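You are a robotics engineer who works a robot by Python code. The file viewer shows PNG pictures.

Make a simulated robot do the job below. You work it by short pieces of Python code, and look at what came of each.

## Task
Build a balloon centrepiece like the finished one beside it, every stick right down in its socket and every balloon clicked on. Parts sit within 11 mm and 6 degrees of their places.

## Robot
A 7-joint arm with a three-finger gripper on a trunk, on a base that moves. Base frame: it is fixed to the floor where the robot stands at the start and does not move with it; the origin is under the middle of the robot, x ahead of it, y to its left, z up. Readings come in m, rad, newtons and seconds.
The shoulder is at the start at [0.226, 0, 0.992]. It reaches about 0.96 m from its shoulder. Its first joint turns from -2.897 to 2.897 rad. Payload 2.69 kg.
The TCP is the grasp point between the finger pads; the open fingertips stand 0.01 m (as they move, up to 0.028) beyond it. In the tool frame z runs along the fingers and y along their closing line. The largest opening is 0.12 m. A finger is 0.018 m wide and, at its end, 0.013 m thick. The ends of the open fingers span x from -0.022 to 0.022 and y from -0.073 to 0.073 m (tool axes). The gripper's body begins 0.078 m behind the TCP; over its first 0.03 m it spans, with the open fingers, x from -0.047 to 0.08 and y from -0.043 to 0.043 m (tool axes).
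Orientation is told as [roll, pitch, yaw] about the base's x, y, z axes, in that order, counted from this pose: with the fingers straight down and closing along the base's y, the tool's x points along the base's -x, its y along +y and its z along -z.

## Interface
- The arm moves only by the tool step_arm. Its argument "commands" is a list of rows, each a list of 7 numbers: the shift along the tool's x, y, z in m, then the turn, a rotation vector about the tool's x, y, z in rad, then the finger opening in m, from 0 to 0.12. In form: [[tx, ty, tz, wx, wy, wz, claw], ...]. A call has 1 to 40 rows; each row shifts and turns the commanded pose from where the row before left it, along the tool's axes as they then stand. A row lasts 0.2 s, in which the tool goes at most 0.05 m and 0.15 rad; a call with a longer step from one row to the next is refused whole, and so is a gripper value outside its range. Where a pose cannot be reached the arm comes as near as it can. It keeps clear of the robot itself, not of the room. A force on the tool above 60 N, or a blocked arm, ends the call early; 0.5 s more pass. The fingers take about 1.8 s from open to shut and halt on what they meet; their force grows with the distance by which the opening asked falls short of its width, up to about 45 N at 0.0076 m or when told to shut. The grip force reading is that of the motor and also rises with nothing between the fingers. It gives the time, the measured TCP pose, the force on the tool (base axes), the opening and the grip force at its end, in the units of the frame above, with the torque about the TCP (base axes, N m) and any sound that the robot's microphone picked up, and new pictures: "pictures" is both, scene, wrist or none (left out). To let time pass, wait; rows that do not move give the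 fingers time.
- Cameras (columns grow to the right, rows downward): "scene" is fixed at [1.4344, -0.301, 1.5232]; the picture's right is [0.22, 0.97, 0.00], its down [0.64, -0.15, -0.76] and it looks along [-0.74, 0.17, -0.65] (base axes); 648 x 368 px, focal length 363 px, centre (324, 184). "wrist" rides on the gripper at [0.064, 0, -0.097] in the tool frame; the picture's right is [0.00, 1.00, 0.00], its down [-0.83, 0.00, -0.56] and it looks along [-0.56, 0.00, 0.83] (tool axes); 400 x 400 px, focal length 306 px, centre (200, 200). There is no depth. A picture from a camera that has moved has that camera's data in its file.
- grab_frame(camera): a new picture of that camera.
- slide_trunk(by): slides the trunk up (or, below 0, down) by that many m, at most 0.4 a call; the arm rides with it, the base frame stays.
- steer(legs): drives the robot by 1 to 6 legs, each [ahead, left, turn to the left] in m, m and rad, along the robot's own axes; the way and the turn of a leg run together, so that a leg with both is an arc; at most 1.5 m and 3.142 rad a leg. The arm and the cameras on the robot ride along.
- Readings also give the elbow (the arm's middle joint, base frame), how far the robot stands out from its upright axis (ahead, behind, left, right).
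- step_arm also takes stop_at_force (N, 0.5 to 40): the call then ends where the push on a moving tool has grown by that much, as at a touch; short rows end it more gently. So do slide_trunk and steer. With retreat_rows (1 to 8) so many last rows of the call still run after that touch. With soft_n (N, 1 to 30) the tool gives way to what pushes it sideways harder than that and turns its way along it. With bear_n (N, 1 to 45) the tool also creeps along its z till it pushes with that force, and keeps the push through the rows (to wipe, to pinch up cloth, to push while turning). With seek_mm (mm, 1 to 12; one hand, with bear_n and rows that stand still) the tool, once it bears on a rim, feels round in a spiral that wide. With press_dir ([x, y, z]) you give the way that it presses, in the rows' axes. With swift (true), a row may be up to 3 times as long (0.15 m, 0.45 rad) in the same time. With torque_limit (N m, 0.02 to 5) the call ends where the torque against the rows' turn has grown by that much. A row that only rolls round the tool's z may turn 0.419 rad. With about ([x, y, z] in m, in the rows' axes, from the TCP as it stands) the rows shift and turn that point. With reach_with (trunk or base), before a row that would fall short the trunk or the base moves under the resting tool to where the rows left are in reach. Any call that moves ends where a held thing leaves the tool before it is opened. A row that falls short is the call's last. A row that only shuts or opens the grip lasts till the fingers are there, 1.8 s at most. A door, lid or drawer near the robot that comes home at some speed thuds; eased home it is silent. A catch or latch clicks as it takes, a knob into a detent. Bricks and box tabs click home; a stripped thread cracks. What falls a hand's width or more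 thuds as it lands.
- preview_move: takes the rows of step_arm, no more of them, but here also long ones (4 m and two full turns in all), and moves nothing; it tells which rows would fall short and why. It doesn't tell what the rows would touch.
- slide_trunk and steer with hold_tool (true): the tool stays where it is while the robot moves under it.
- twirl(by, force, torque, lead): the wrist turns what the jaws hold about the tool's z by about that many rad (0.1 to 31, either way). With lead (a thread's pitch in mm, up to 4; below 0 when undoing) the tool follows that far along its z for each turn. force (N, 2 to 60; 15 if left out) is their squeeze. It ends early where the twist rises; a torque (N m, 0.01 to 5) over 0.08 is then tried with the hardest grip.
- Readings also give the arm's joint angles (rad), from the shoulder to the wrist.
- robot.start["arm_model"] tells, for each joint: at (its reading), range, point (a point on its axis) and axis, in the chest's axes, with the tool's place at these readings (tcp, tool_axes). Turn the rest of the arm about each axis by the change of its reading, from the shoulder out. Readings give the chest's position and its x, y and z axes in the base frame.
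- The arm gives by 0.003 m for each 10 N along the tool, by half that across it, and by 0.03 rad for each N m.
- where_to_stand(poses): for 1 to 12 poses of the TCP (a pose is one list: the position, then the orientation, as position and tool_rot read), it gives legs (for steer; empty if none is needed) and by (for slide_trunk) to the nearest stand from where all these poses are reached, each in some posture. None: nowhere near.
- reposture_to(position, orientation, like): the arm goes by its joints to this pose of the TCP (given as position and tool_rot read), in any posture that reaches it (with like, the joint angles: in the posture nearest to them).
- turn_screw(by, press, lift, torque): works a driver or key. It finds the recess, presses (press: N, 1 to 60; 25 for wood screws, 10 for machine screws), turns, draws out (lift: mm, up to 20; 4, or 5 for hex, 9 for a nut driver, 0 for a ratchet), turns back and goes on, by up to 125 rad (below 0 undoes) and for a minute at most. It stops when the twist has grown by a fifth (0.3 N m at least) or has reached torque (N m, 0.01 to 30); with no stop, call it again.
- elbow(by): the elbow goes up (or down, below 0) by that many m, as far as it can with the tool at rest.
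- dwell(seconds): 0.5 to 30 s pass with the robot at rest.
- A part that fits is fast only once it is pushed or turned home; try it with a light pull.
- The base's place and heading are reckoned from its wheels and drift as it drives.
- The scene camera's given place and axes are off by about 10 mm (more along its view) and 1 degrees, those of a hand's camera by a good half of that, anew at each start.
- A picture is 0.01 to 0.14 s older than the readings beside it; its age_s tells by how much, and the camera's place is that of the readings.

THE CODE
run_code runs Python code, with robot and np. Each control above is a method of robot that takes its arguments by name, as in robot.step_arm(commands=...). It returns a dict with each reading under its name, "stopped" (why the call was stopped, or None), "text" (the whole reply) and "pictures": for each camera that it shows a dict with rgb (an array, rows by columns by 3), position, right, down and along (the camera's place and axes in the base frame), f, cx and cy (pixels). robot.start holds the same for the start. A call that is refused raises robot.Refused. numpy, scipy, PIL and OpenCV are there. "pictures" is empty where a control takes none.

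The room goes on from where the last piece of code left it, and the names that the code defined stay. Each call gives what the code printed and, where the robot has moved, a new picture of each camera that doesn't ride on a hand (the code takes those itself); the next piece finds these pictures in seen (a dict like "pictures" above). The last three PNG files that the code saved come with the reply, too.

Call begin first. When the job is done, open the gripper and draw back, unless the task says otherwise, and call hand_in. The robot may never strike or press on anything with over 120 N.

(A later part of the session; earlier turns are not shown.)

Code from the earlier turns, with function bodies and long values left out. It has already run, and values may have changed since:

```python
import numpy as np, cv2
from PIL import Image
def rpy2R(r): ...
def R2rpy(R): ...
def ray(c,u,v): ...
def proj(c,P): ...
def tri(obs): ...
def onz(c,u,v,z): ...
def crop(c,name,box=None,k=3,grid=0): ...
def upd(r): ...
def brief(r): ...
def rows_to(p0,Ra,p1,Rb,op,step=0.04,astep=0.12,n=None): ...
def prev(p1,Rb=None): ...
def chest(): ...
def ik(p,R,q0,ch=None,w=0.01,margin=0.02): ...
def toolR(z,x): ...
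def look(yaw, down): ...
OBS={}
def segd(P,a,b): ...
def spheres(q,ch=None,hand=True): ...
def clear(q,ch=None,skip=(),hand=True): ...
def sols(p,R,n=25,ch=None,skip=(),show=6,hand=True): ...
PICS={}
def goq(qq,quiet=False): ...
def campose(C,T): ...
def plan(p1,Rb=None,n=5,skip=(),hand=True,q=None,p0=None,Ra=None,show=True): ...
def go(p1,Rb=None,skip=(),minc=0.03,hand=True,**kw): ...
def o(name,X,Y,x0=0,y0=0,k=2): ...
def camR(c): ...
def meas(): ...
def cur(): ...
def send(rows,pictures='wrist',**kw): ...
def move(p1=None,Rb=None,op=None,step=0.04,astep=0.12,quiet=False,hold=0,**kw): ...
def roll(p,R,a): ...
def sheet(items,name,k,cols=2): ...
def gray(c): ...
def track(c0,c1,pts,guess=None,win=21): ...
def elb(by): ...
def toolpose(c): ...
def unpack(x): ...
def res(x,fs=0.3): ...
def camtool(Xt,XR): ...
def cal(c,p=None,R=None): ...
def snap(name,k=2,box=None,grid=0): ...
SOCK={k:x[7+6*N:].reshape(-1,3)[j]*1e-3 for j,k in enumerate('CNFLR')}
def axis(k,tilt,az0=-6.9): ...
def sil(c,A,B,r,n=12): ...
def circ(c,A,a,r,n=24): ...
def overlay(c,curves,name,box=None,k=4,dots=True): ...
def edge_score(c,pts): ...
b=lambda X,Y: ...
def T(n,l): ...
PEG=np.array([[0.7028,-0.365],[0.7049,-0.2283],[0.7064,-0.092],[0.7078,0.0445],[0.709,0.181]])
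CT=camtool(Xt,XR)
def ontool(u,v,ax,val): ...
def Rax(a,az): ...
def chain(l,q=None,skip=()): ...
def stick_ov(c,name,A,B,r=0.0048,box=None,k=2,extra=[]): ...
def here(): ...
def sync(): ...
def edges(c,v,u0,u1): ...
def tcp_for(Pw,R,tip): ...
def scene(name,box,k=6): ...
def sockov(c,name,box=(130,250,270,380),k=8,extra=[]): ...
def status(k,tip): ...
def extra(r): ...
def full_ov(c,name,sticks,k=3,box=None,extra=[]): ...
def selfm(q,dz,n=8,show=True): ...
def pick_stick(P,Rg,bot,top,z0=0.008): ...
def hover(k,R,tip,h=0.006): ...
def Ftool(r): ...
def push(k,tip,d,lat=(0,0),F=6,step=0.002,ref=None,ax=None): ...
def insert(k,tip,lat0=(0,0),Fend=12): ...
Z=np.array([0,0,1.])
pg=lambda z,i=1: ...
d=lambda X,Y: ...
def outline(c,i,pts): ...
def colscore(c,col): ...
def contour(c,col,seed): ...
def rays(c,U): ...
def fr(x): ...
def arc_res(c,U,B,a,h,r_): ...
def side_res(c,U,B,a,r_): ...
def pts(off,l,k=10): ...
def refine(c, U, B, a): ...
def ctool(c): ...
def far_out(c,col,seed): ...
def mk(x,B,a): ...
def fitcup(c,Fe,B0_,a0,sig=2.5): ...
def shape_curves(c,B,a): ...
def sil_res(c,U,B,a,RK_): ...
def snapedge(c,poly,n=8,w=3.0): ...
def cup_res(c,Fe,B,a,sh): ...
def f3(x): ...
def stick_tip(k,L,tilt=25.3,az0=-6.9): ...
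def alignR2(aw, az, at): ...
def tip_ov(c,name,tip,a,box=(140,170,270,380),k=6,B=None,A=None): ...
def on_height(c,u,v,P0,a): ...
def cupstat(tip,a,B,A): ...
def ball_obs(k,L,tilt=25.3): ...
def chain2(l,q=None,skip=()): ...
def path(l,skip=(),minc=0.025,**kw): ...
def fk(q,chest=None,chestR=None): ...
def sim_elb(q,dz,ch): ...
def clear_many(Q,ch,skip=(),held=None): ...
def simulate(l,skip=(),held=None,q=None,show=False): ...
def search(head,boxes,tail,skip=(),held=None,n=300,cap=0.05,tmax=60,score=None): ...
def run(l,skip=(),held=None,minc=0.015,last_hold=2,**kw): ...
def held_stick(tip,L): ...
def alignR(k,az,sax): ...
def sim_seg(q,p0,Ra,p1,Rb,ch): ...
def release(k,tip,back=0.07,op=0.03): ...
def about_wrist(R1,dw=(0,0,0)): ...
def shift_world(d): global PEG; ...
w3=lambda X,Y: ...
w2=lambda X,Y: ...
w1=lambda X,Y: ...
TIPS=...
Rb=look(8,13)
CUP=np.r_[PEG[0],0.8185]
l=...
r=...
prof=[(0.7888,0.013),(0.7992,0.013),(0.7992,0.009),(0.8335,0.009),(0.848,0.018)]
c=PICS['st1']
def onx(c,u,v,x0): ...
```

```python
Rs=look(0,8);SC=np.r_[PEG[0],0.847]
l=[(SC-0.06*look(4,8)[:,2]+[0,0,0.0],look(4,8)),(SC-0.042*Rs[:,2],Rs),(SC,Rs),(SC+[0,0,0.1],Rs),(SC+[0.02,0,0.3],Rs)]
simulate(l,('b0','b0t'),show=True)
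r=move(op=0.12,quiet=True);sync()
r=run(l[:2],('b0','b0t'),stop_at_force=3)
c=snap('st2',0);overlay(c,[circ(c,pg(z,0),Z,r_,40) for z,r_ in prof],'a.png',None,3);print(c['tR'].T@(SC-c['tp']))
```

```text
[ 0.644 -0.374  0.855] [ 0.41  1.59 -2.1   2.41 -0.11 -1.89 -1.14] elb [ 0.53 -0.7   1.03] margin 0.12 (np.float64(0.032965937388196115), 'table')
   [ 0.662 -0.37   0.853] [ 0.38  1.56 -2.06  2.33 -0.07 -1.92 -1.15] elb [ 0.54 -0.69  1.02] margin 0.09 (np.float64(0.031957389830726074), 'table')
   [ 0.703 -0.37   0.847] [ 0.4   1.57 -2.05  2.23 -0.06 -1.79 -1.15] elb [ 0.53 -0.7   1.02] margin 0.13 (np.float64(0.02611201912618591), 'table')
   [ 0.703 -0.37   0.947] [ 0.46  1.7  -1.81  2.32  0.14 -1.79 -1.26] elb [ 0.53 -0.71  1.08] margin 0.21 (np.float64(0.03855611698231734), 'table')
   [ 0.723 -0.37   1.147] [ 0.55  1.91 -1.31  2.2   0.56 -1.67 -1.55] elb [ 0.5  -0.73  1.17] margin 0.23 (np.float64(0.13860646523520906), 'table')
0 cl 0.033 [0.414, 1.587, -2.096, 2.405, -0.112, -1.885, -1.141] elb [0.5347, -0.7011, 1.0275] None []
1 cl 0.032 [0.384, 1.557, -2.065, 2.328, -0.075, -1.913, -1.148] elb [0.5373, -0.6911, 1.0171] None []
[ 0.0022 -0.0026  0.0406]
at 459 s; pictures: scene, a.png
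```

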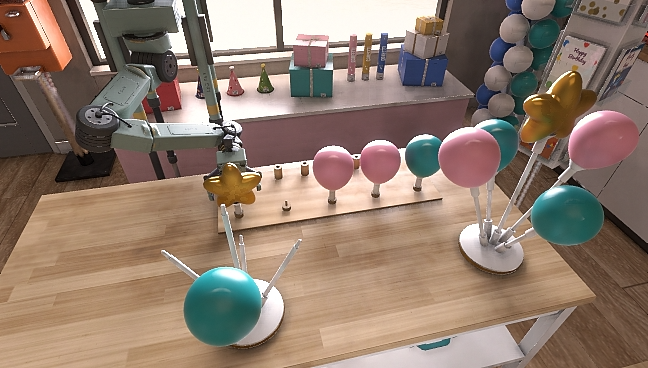

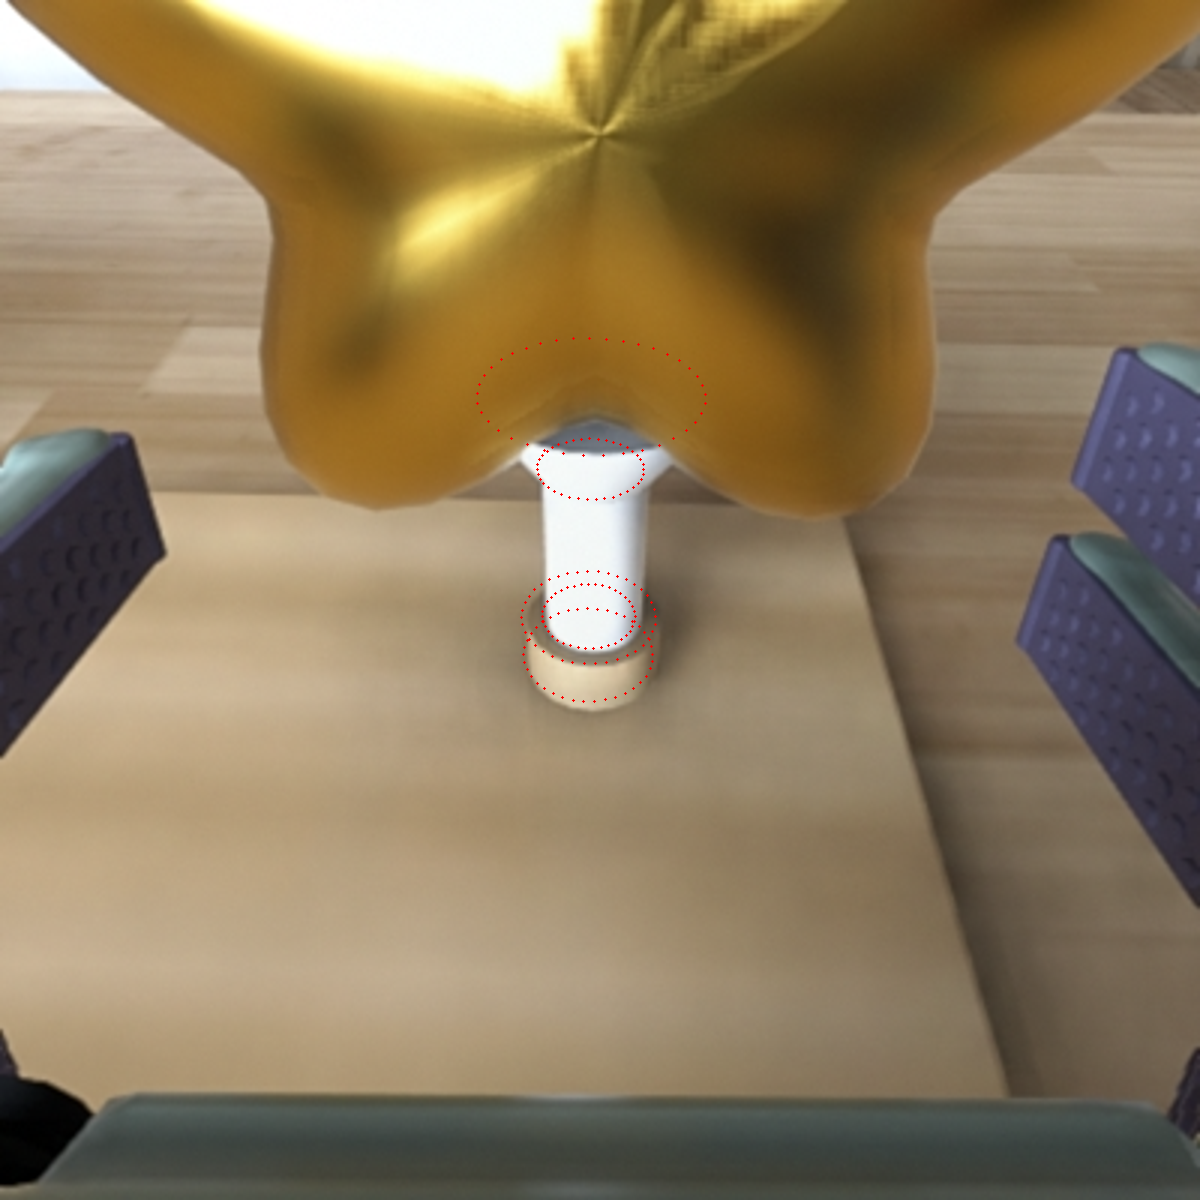

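```python
c=PICS['st2'];PEG[0]=(onz(c,594/3,617/3,0.7992)[:2]+PEG[0])/2;print(PEG[0],onz(c,594/3,617/3,0.7992))
for X,Y in [(272,210),(260,350),(270,420),(290,465),(380,508),(810,518),(908,475),(930,420),(935,360),(933,215),(100,80),(1100,108),(10,5),(1195,35)]:
    Q=onx(c,X/3,Y/3,PEG[0][0]);print((X,Y),'y %.1f z %.4f'%((PEG[0][1]-Q[1])*1000,Q[2]))
SC=np.r_[PEG[0],0.8455]
sync();r=move(SC-0.002*Rs[:,2],Rs,step=0.006,hold=3,stop_at_force=2)
c=snap('st3',0);overlay(c,[circ(c,pg(z,0),Z,r_,40) for z,r_ in prof],'a.png',None,3);print(c['tR'].T@(SC-c['tp']))
```

```text
[ 0.703  -0.3701] [ 0.7028 -0.3706  0.7992]
(272, 210) y -44.6 z 0.8754
(260, 350) y -51.1 z 0.8544
(270, 420) y -52.4 z 0.8421
(290, 465) y -51.0 z 0.8334
(380, 508) y -37.2 z 0.8247
(810, 518) y 38.3 z 0.8237
(908, 475) y 53.3 z 0.8332
(930, 420) y 54.2 z 0.8439
(935, 360) y 52.2 z 0.8545
(933, 215) y 46.2 z 0.8763
(100, 80) y -62.6 z 0.8910
(1100, 108) y 64.0 z 0.8899
(10, 5) y -70.5 z 0.8989
(1195, 35) y 72.4 z 0.8982
t 461.2 p [0.701, -0.3685, 0.849] rot [0.0, 1.429, 3.142] F [0.1, -0.2, 0.5] T [-0.01, -0.01, 0.02] op 0.1195 g 0.0 
   q [0.4, 1.569, -2.047, 2.232, -0.063, -1.796, -1.152] elb [0.5324, -0.6962, 1.0225] trunk [-0.612, 0.001] stop None {}
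   err mm/mrad [array([-0. ,  1.6,  3.2]), array([-0. ,  2.2,  0.4]), array([1.6, 1.6, 2.5])]
[-0.0029  0.0016  0.0017]
at 461 s; pictures: scene, a.png
```

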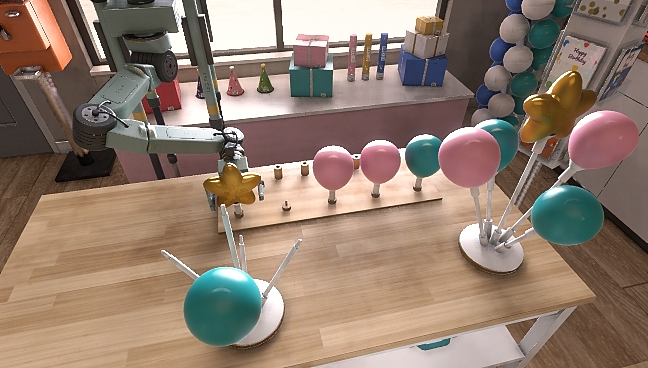

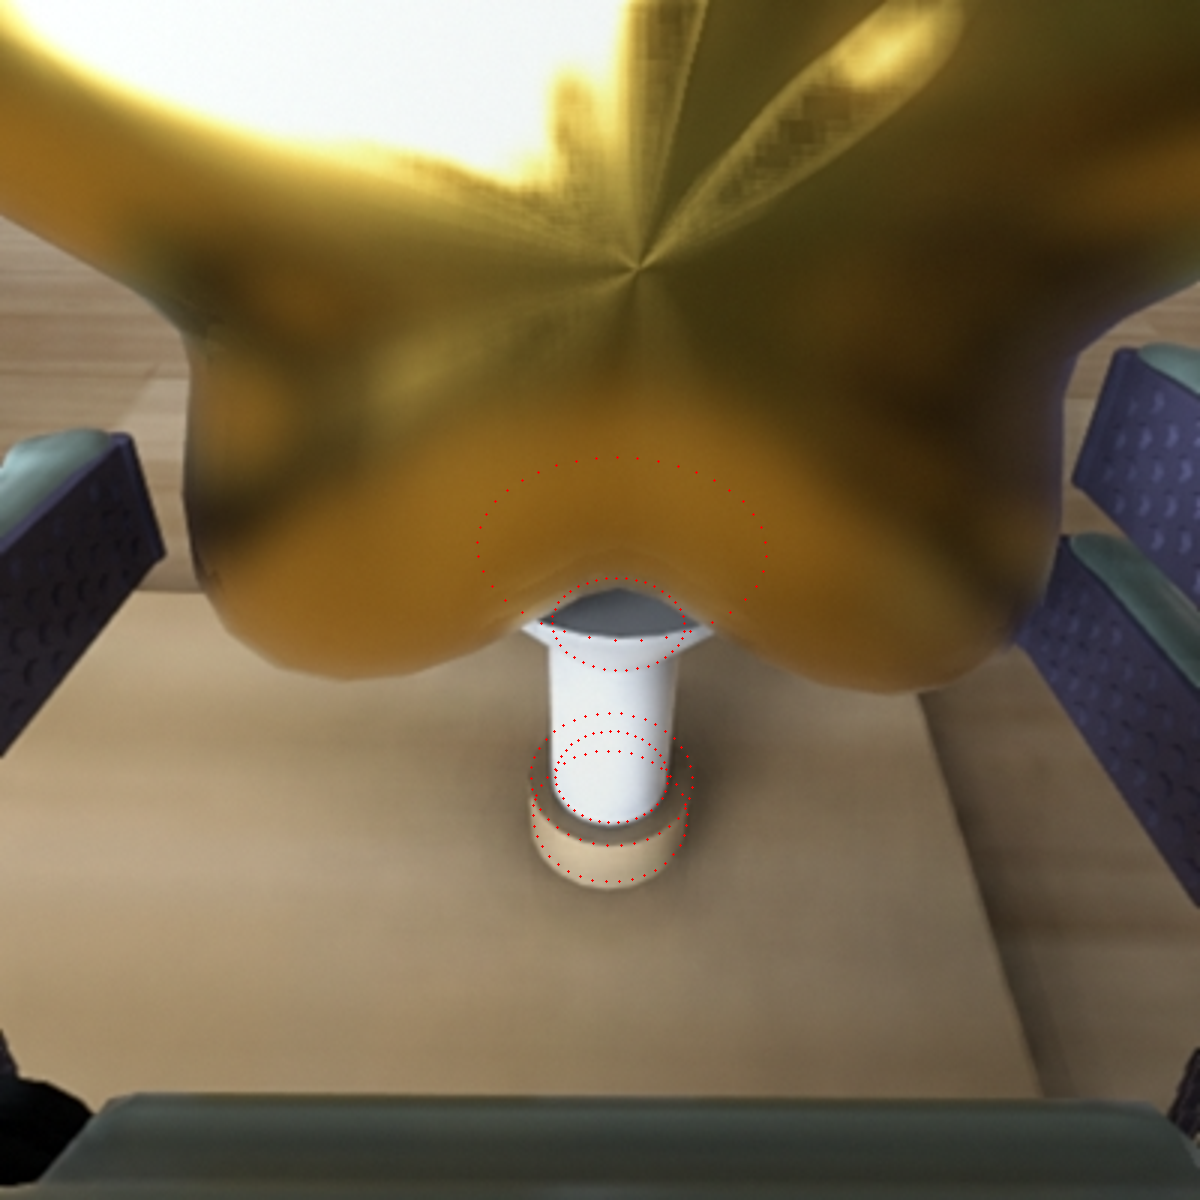

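```python
import inspect
print(here())
c=snap('star_pre',2)
print(OBS.keys())
```

```text
(array([ 0.7018, -0.3686,  0.8486]), array([[ 0.1415, -0.    ,  0.9899],
       [ 0.0003, -1.    , -0.0001],
       [ 0.9899,  0.0003, -0.1415]]))
dict_keys(['b0', 'b2', 'b3', 'b4', 'model', 'base', 'h0', 'h1', 'h2', 'h3', 'h4', 'b0t', 'L', 'F', 'BF', 'cupF', 'C', 'N', 'R'])
at 461 s; pictures: star_pre.png
```

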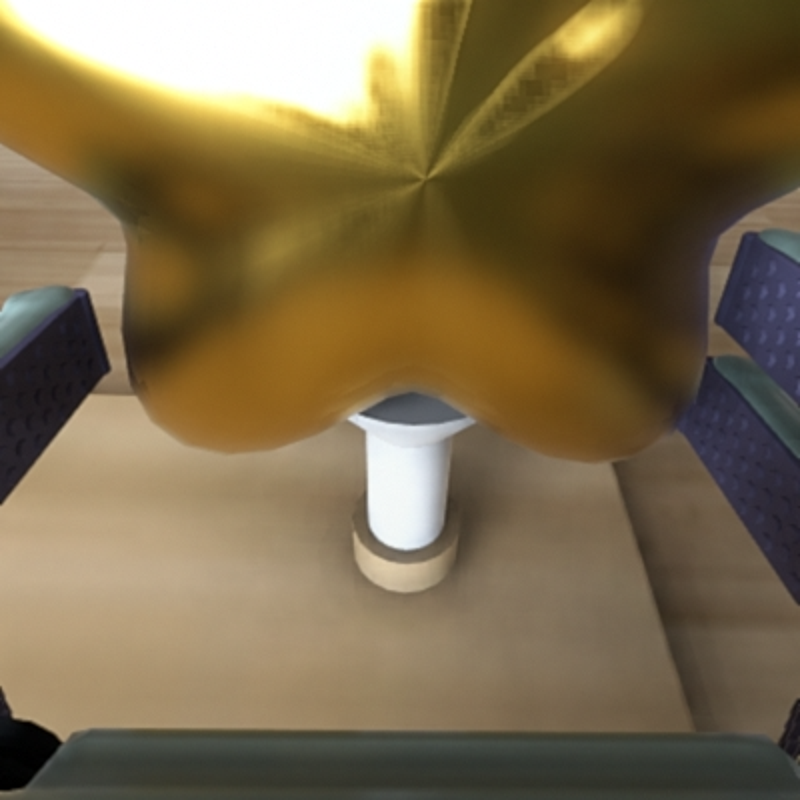

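```python
sync()
p,R=here()
SC=np.array([PEG[0][0],PEG[0][1],0.8455])
print(R.T@(SC-p))
pt=p+R@np.array([0,0.0018,0.001])+np.array([0,0,-0.0035])
r=move(pt,R,step=0.002,hold=3,stop_at_force=3)
p,R=here();print(p,R.T@(SC-p))
for op in (0.116,0.112,0.109):
    r=send([[0,0,0,0,0,0,op]]*4)
    print(op,r['opening'],r['grip_force'],Ftool(r).round(1),extra(r))
c=snap('star_c1',2)
```

```text
[-0.0029  0.0016  0.0017]
t 462.6 p [0.7028, -0.371, 0.8441] rot [-0.001, 1.429, -3.142] F [-0.1, -0.8, 0.6] T [-0.02, 0.02, -0.03] op 0.1195 g 0.0 
   q [0.401, 1.564, -2.058, 2.229, -0.072, -1.792, -1.147] elb [0.5368, -0.6965, 1.0201] trunk [-0.612, 0.001] stop None {}
   err mm/mrad [array([ 0. , -0.6, -0.9]), array([ 0.5, -0.1,  0.6]), array([ 0. , -1. , -0.7])]
[ 0.7028 -0.3712  0.8442] [ 0.0014 -0.0011  0.0001]
0.116 0.1154 0.2 [0.  0.1 0.1] ['mean force: [0.13, -0.14, 0.01]']
0.112 0.1114 0.1 [-0.2 -0.2  0.2] ['mean force: [0.17, 0.2, -0.26]']
0.109 0.1086 0.1 [ 0.1  0.1 -0.2] ['mean force: [-0.14, -0.11, 0.15]']
at 466 s; pictures: scene, star_c1.png
```

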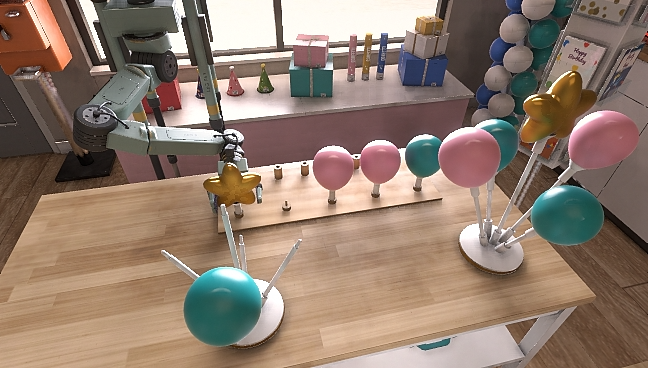

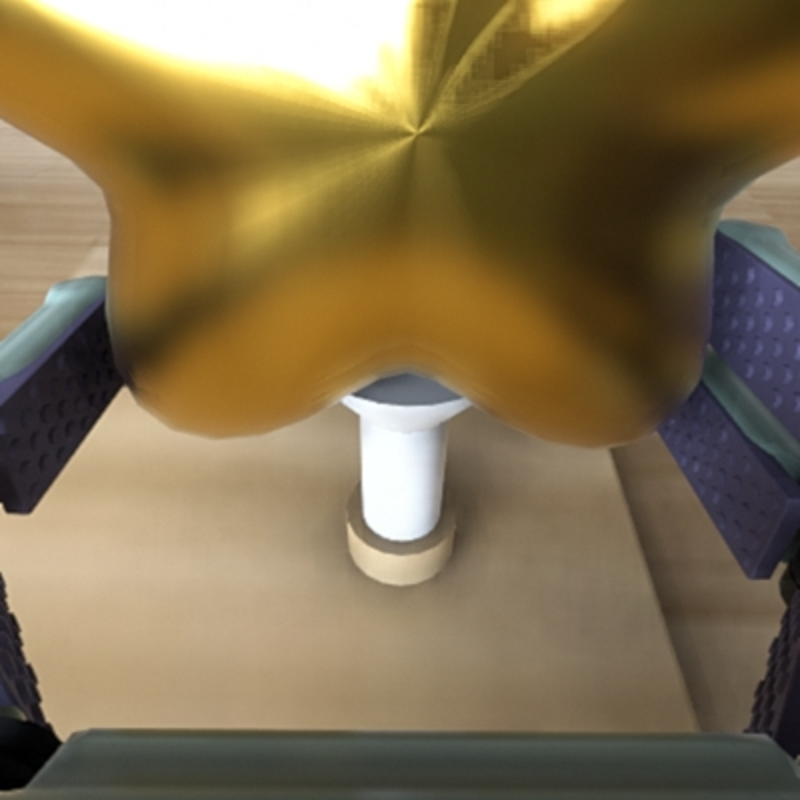

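```python
for op in (0.1058,0.1026,0.0994,0.0962):
    r=send([[0,0,0,0,0,0,op]]*4)
    print(op,r['opening'],r['grip_force'],Ftool(r).round(1),r['wrist_torque'],extra(r))
    if r['grip_force']>3: break
c=snap('star_c2',2)
```

```text
0.1058 0.1055 0.1 [-0.2  0.3 -0.1] [-0.02, -0.02, -0.01] ['mean force: [-0.16, -0.28, -0.13]']
0.1026 0.103 1.1 [0.2 0.2 0.2] [0.0, -0.01, -0.01] ['mean force: [0.2, -0.16, 0.19]']
0.0994 0.103 13.0 [ 0.3 -0.1 -0.2] [-0.01, 0.04, -0.01] ['mean force: [-0.18, 0.09, 0.31]']
at 469 s; pictures: scene, star_c2.png
```

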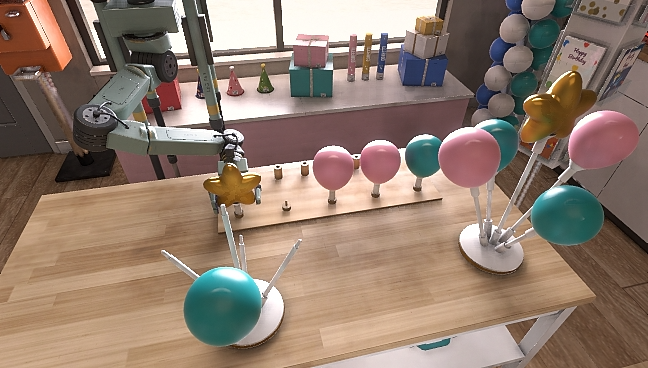

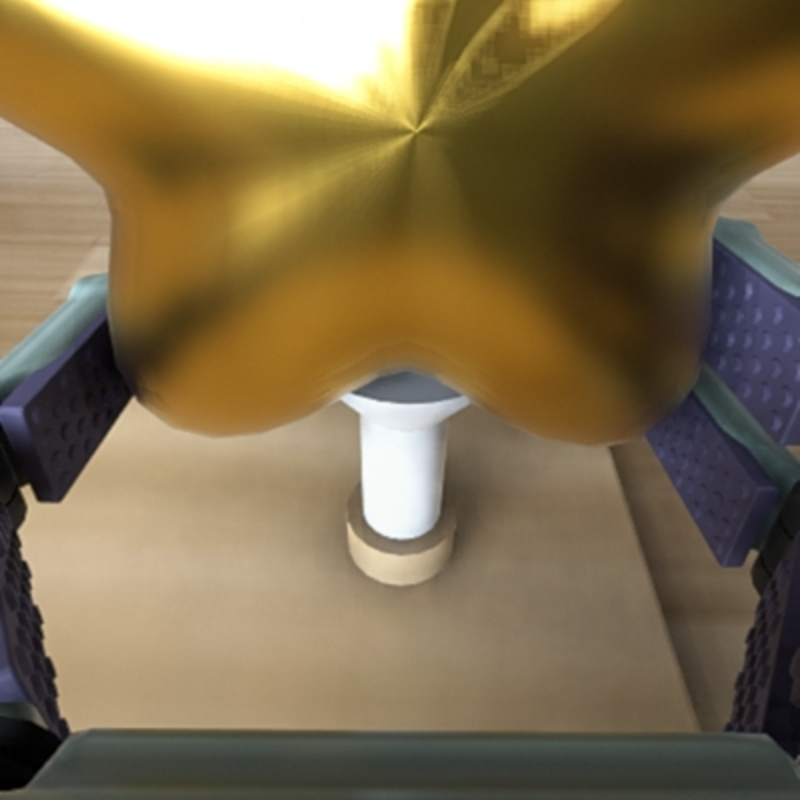

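```python
sync();p,R=here()
SB0=R.T@(np.array([*PEG[0],0.7992])-p);SA0=R.T@np.array([0,0,1.]);print(SB0,SA0)
r=move(p+[0,0,0.008],R,step=0.002,hold=3,stop_at_force=2.5)
print(Ftool(r),extra(r))
c=snap('star_l1',0)
overlay(c,[circ(CT,SB0,SA0,0.009,40),circ(CT,SB0+0.034*SA0,SA0,0.009,40)],'star_l1.png',(140,160,270,310),6)
```

```text
[-0.0441 -0.0005  0.0063] [ 0.991  0.002 -0.134]
t 470.6 p [0.7026, -0.3694, 0.8514] rot [0.016, 1.436, -3.126] F [0.0, 0.5, -0.1] T [0.01, 0.01, 0.0] op 0.103 g 13.3 
   q [0.401, 1.573, -2.047, 2.236, -0.066, -1.798, -1.155] elb [0.5325, -0.6961, 1.0235] trunk [-0.612, 0.001] stop None {}
   err mm/mrad [array([-0.1,  1.1, -0.3]), array([-0.1,  0.4, -0.5]), array([-0.3,  1.2, -0.2])]
[ 0.0386 -0.0698 -0.2374] ['mean force: [-0.23, 0.07, 0.07]']
at 471 s; pictures: scene, star_l1.png
```

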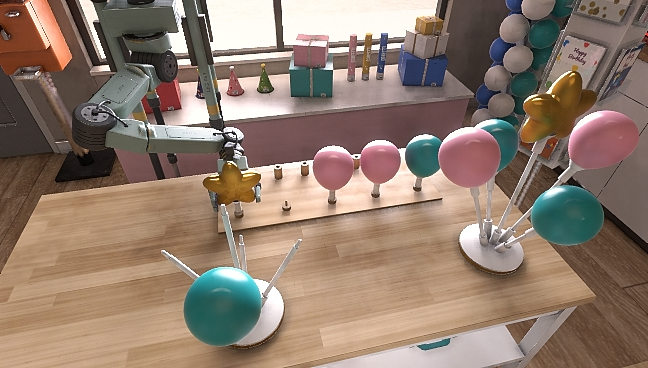

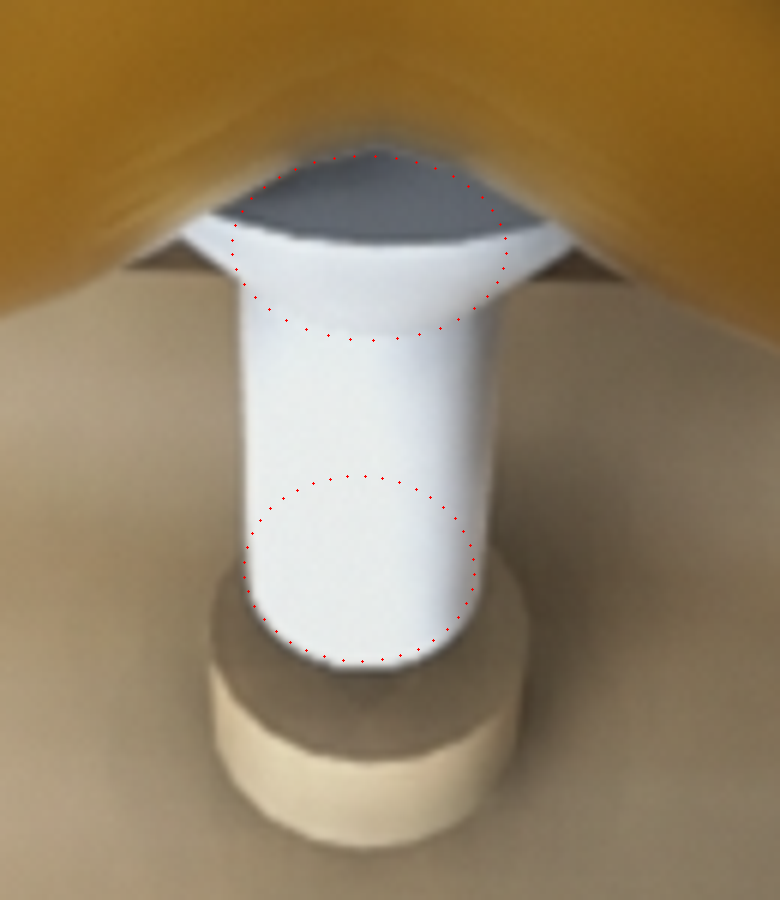

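```python
p,R=cur()
r=move(p+[0,0,0.022],R,step=0.003,hold=3,stop_at_force=2.5)
print(Ftool(r),extra(r))
c=snap('star_l2',2)
overlay(c,[circ(CT,SB0,SA0,0.009,40),circ(CT,SB0+0.034*SA0,SA0,0.009,40)],'star_l2z.png',(140,160,270,310),6)
```

```text
t 473.0 p [0.7007, -0.3721, 0.8727] rot [0.018, 1.436, -3.124] F [-0.8, -0.1, -0.7] T [-0.01, -0.02, -0.02] op 0.103 g 12.6 
   q [0.414, 1.613, -2.005, 2.269, -0.021, -1.803, -1.169] elb [0.5322, -0.6991, 1.0364] trunk [-0.612, 0.001] stop None {}
   err mm/mrad [array([-2. , -1.6, -1. ]), array([-0.4,  0.4, -0.5]), array([-1.5, -0.7, -0.4])]
[ 0.0528 -0.2199  0.013 ] ['mean force: [0.02, 0.22, 0.05]']
at 473 s; pictures: scene, star_l2.png, star_l2z.png
```

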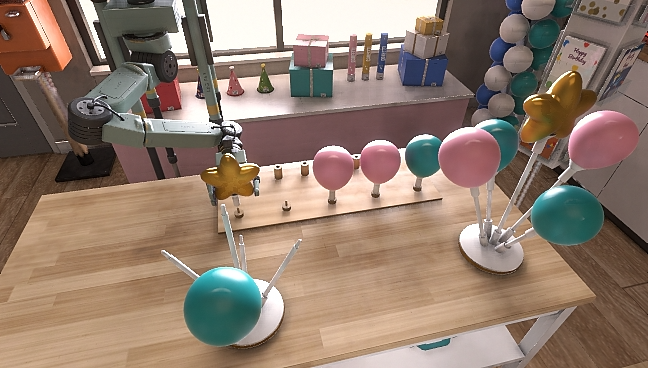

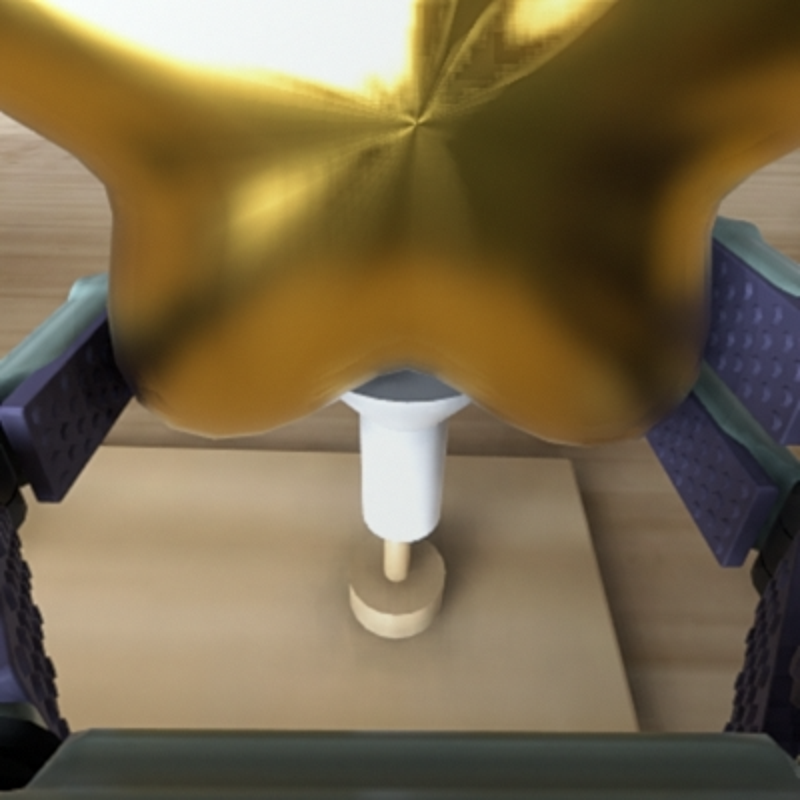

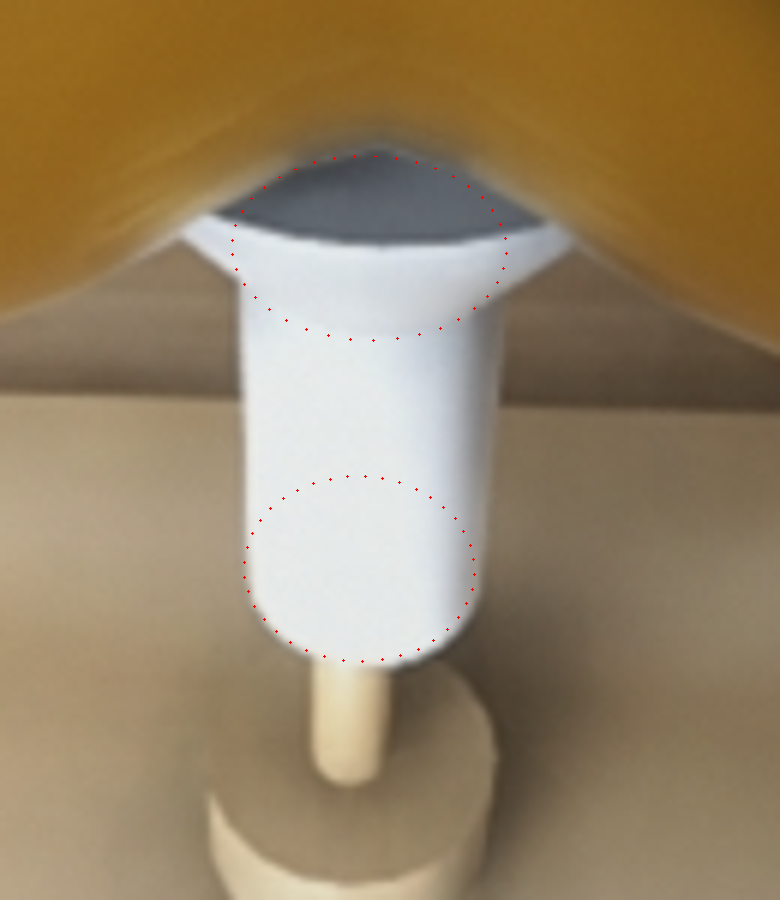

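```python
for k in ('b0','b0t'): OBS.pop(k,None)
print({k:(np.round(v[0],3),np.round(v[1],3),v[2]) for k,v in OBS.items()})
SB=SB0+np.array([0,0.0004,-0.0005]);SA=SA0.copy()
cen=SB+0.092*SA
HS=np.array([[*(SB+0.005*SA),0.01],[*(SB+0.04*SA),0.018],[*cen,0.03]]+[[*(cen+0.055*(np.cos(t)*SA+np.sin(t)*np.array([0,1,0]))),0.025] for t in np.radians([0,72,144,216,288])])
aC=(TIPS['C']-SOCK['C']);aC/=np.linalg.norm(aC);print(aC)
RC=alignR2(aC,-6.9,SA)
pC=tcp_for(TIPS['C']+0.03*aC,RC,SB)
p,R=cur()
L1=[(p+[0,0,0.08],R),(p+[0.02,0,0.28],R),(pC+[-0.15,0,0.015],RC),(pC,RC)]
out=simulate(L1,(),HS,show=True);print(out[:3])
for it in L1: print(prev(*it)['text'][:200])
```

```text
{'b2': (array([ 0.705, -0.097,  0.89 ]), array([ 0.705, -0.097,  0.918]), 0.056), 'b3': (array([0.706, 0.038, 0.89 ]), array([0.706, 0.038, 0.918]), 0.056), 'b4': (array([0.708, 0.174, 0.89 ]), array([0.708, 0.174, 0.918]), 0.056), 'model': (array([0.964, 0.258, 0.95 ]), array([0.964, 0.258, 1.08 ]), 0.2), 'base': (array([ 1.006, -0.37 ,  0.79 ]), array([ 1.006, -0.37 ,  0.8  ]), 0.055), 'h0': (array([ 0.558, -0.235,  0.788]), array([ 0.558, -0.235,  0.82 ]), 0.013), 'h1': (array([ 0.559, -0.149,  0.788]), array([ 0.559, -0.149,  0.82 ]), 0.013), 'h2': (array([ 0.56 , -0.063,  0.788]), array([ 0.56 , -0.063,  0.82 ]), 0.013), 'h3': (array([0.561, 0.023, 0.788]), array([0.561, 0.023, 0.82 ]), 0.013), 'h4': (array([0.562, 0.109, 0.788]), array([0.562, 0.109, 0.82 ]), 0.013), 'L': (array([ 1.011, -0.329,  0.848]), array([ 1.02 , -0.254,  1.017]), 0.008), 'F': (array([ 1.047, -0.375,  0.847]), array([ 1.089, -0.38 ,  0.943]), 0.008), 'BF': (array([ 1.122, -0.384,  1.006]), array([ 1.134, -0.385,  1.031]), 0.056), 'cupF': (array([ 1.084, -0.379,  0.925]), array([ 1.105, -0.382,  0.97 ]), 0.018), 'C': (array([ 1.006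, -0.37 ,  0.85 ]), array([ 1.006, -0.37 ,  1.117]), 0.012), 'N': (array([ 0.964, -0.365,  0.847]), array([ 0.921, -0.36 ,  0.944]), 0.008), 'R': (array([ 1.   , -0.411,  0.847]), array([ 0.991, -0.489,  1.016]), 0.008)}
[-0.0098 -0.0062  0.9999]
   [ 0.703 -0.371  0.954] [ 0.46  1.72 -1.8   2.33  0.15 -1.79 -1.27] elb [ 0.53 -0.71  1.08] margin 0.21 (np.float64(0.05262548331672246), 'table')
   [ 0.723 -0.371  1.154] [ 0.56  1.92 -1.3   2.2   0.57 -1.67 -1.56] elb [ 0.49 -0.73  1.17] margin 0.23 (np.float64(0.13177308126916354), 'table')
   [ 0.852 -0.372  1.206] [ 0.4   1.95 -1.38  1.71  0.54 -1.48 -1.7 ] elb [ 0.51 -0.68  1.18] margin 0.21 (np.float64(0.13500001435514056), 'C')
   [ 1.002 -0.372  1.191] [ 0.17  1.86 -1.5   1.11  0.48 -1.11 -1.84] elb [ 0.54 -0.61  1.14] margin 0.22 (np.float64(0.01239311713295443), 'C')
(np.float64(0.01239311713295443), np.float64(0.21192295030404584), array([ 0.1737,  1.8643, -1.5029,  1.1095,  0.4759, -1.109 , -1.8423]))
every row is in reach
every row is in reach
every row is in reach
every row is in reach
at 473 s; pictures: scene
```

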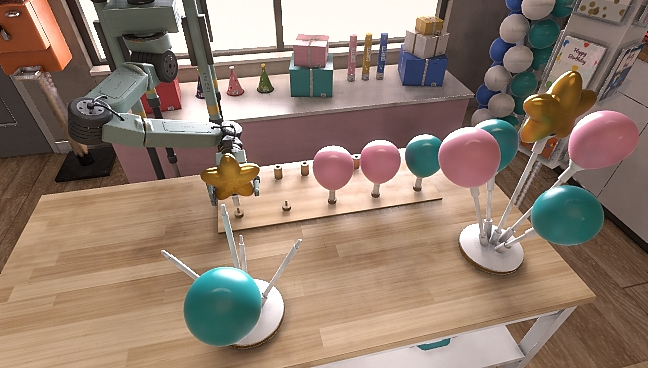

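```python
r=run(L1[:3],(),HS,step=0.02,astep=0.05)
c=snap('star_h1',2)
overlay(c,[circ(CT,SB0,SA0,0.009,40),circ(CT,SB0+0.034*SA0,SA0,0.009,40)],'star_h1z.png',(140,160,270,310),6)
print(r['opening'],r['grip_force'])
```

```text
0 cl 0.053 [0.466, 1.709, -1.796, 2.328, 0.15, -1.787, -1.274] elb [0.5243, -0.7118, 1.0796] None []
1 cl 0.132 [0.56, 1.929, -1.292, 2.19, 0.586, -1.663, -1.567] elb [0.4909, -0.7348, 1.1707] None []
2 cl 0.135 [0.398, 1.908, -1.339, 1.709, 0.515, -1.503, -1.747] elb [0.5186, -0.6848, 1.1622] None []
0.103 12.5
at 479 s; pictures: scene, star_h1.png, star_h1z.png
```

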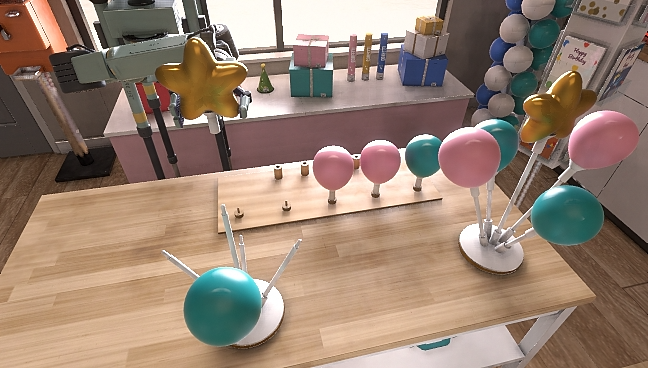

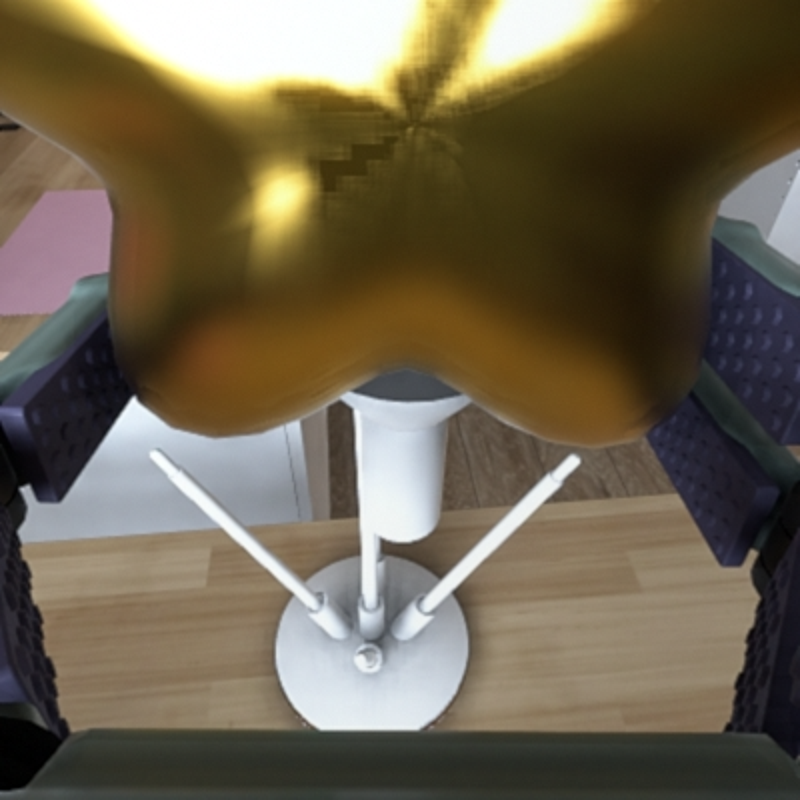

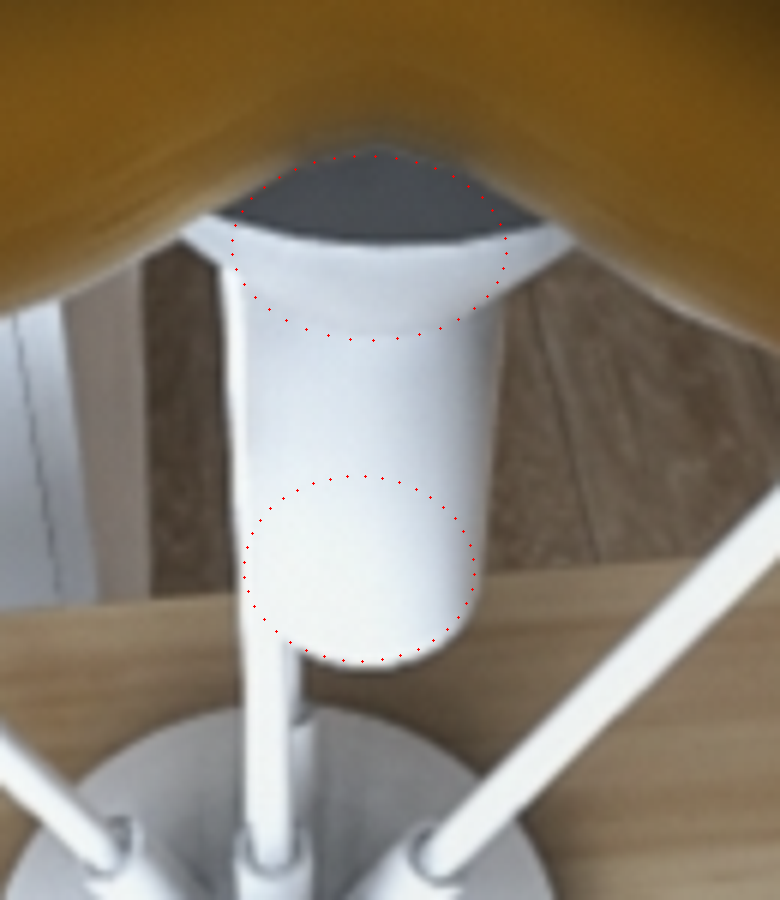

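```python
r=run([(pC+[0,0,0.004],RC)],('C',),HS,step=0.02,astep=0.05,stop_at_force=None) if False else run([(pC+[0,0,0.004],RC)],('C',),HS,step=0.015,astep=0.05)
c=snap('star_h2',2)
cupstat(TIPS['C'],aC,SB,SA)
tip_ov(c,'star_h2z.png',TIPS['C'],aC,B=SB,A=SA);
```

```text
0 cl 0.115 [0.169, 1.831, -1.426, 1.103, 0.443, -1.126, -1.902] elb [0.5426, -0.6086, 1.1335] None []
cup above tip 34.5 off [-0.  -0.6 -0.3] axis err mrad [0. 5. 0.]
at 482 s; pictures: scene, star_h2.png, star_h2z.png
```

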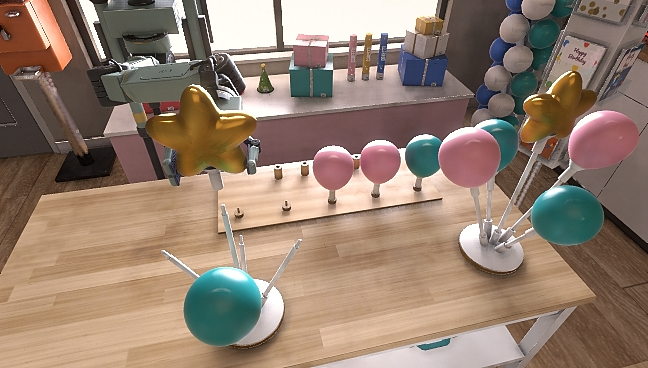

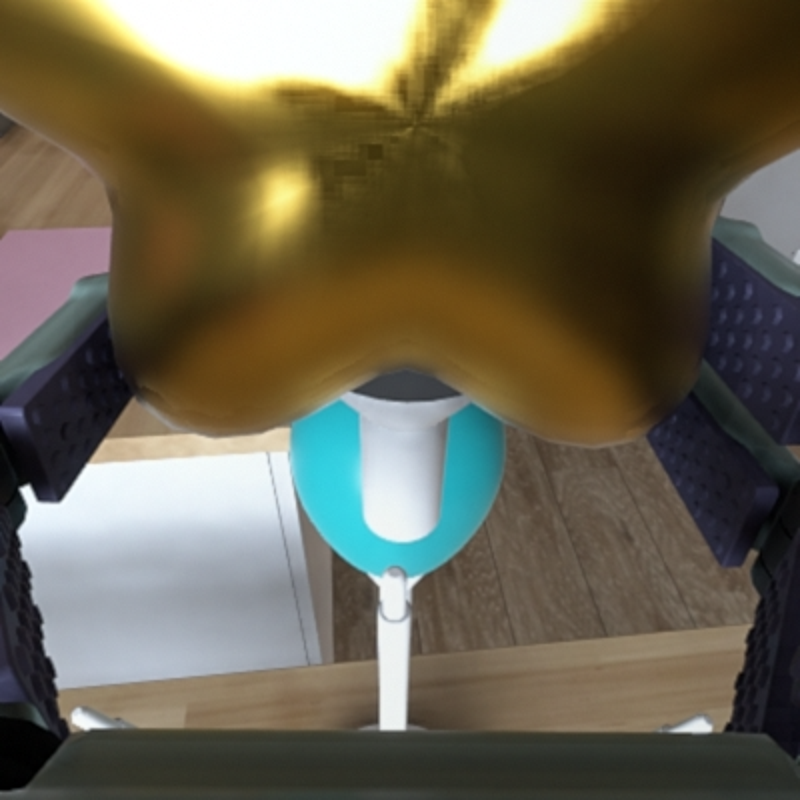

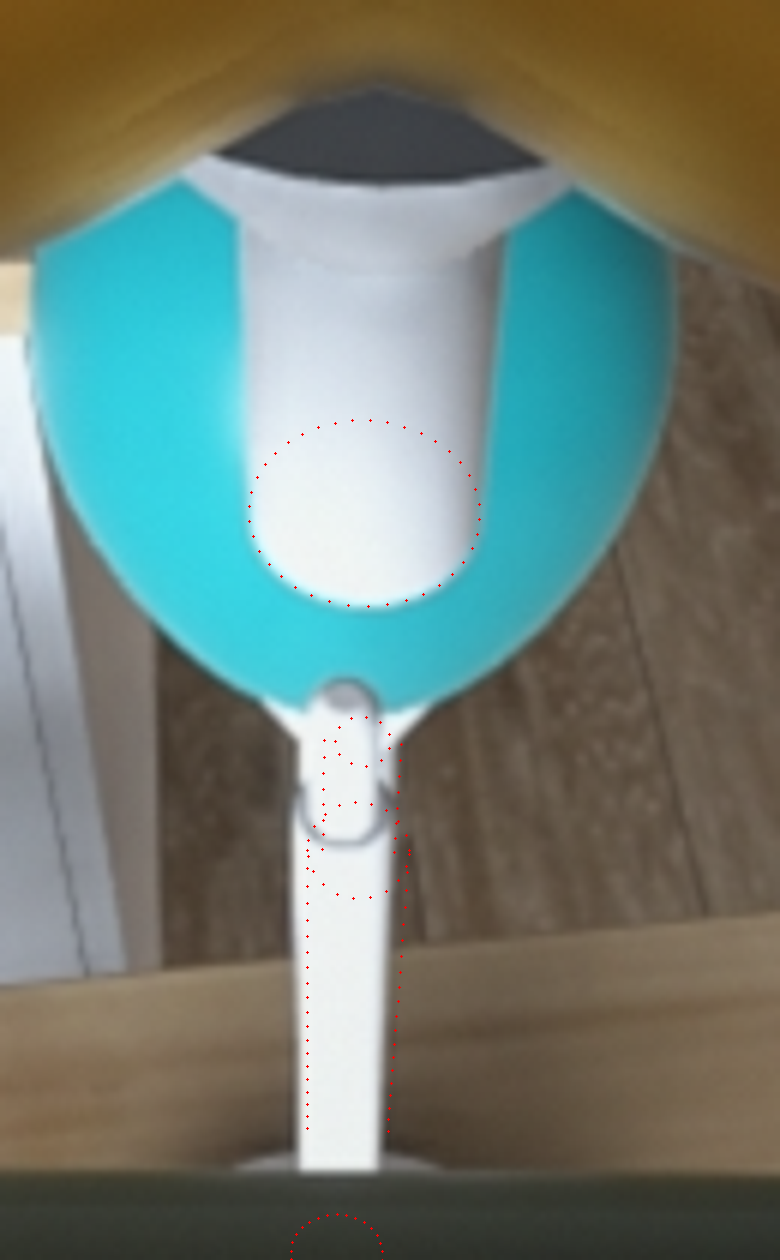

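```python
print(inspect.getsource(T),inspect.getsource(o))
p,R=cur()
print(on_height(c,140+344/6,170+798/6,TIPS['C']-0.02*aC,aC)+0.02*aC)
move(p+R@np.array([0,0.04,0]),R,step=0.015,hold=2,quiet=True);c1=snap('sA',0)
move(p+R@np.array([0,-0.04,0]),R,step=0.015,hold=2,quiet=True);c2=snap('sB',0)
ims=[]
for cc in (c1,c2):
    uv=proj(cc,TIPS['C'][None])[0] if proj(cc,TIPS['C'][None]).ndim>1 else proj(cc,TIPS['C'])
    x0=int(uv[0])-30;y0=int(uv[1])-30;print(x0,y0)
    ims.append(tip_ov(cc,None,TIPS['C'],aC,box=(x0,y0,x0+60,y0+80),k=8))
Image.fromarray(np.hstack(ims)).save('sAB.png')
```

```text
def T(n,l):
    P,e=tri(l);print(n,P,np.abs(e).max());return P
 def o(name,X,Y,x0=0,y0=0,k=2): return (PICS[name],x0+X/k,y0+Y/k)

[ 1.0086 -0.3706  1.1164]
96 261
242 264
at 485 s; pictures: scene, sAB.png
```

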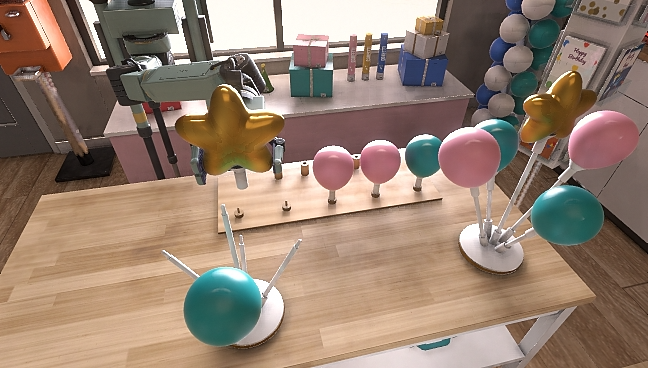

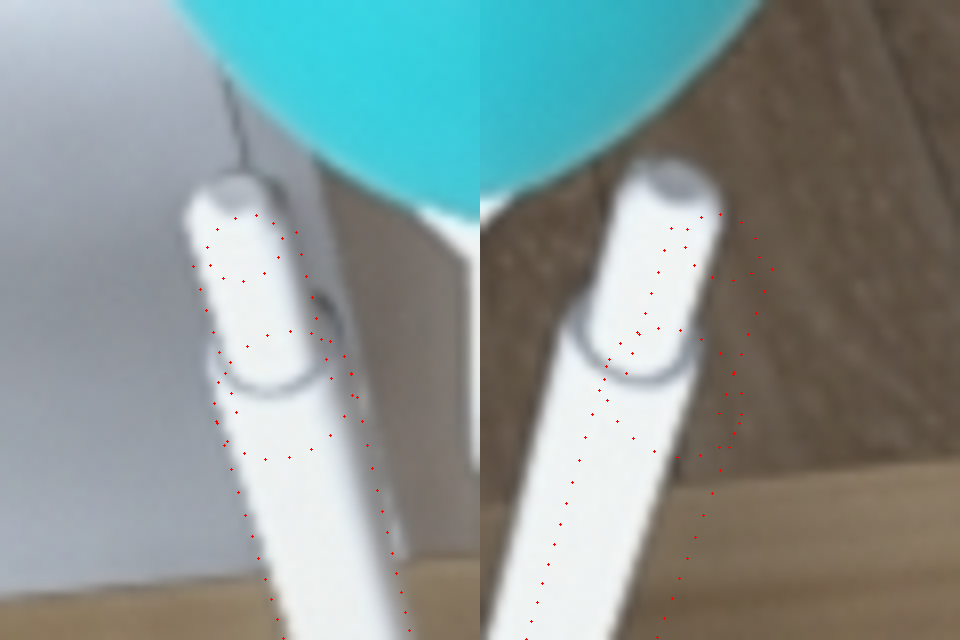

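```python
top=T('top',[o('sA',236,190,96,261,8),o('sB',672-480,183,264-22,264,8),o('star_h2',345,694,140,170,6)])
sh=T('sh',[o('sA',273,338,96,261,8),o('sB',637-480,329,242,264,8),o('star_h2',344,798,140,170,6)])
print(np.linalg.norm(top-sh))
for n_,X,Y,x0,y0,k_ in (('sA',273,338,96,261,8),('sB',637-480,329,242,264,8),('star_h2',344,798,140,170,6)):
    print(on_height(PICS[n_],x0+X/k_,y0+Y/k_,TIPS['C']-0.02*aC,aC))
```

```text
top [ 1.0094 -0.3703  1.1141] 0.5
sh [ 1.0087 -0.3703  1.0957] 0.8
0.01845980183307148
[ 1.0078 -0.3703  1.0964]
[ 1.0083 -0.3699  1.0964]
[ 1.0088 -0.3705  1.0964]
at 485 s; pictures: none, as the robot has not moved
```

```python
TIPS['C']=np.array([1.0088,-0.3703,1.1158]);aC=np.array([0.005,-0.002,1.]);aC/=np.linalg.norm(aC)
RC=alignR2(aC,-6.9,SA)
move(tcp_for(TIPS['C']+0.03*aC,RC,SB),RC,step=0.015,hold=2,quiet=True)
move(tcp_for(TIPS['C']+0.014*aC,RC,SB),RC,step=0.005,hold=3,quiet=True,stop_at_force=2)
h,off=cupstat(TIPS['C'],aC,SB,SA)
c=snap('star_h3',0)
tip_ov(c,'star_h3z.png',TIPS['C'],aC,B=SB,A=SA,box=(150,190,250,330),k=8);
```

```text
cup above tip 14.2 off [0.1 0.5 0.5] axis err mrad [0. 5. 2.]
at 487 s; pictures: scene, star_h3z.png
```

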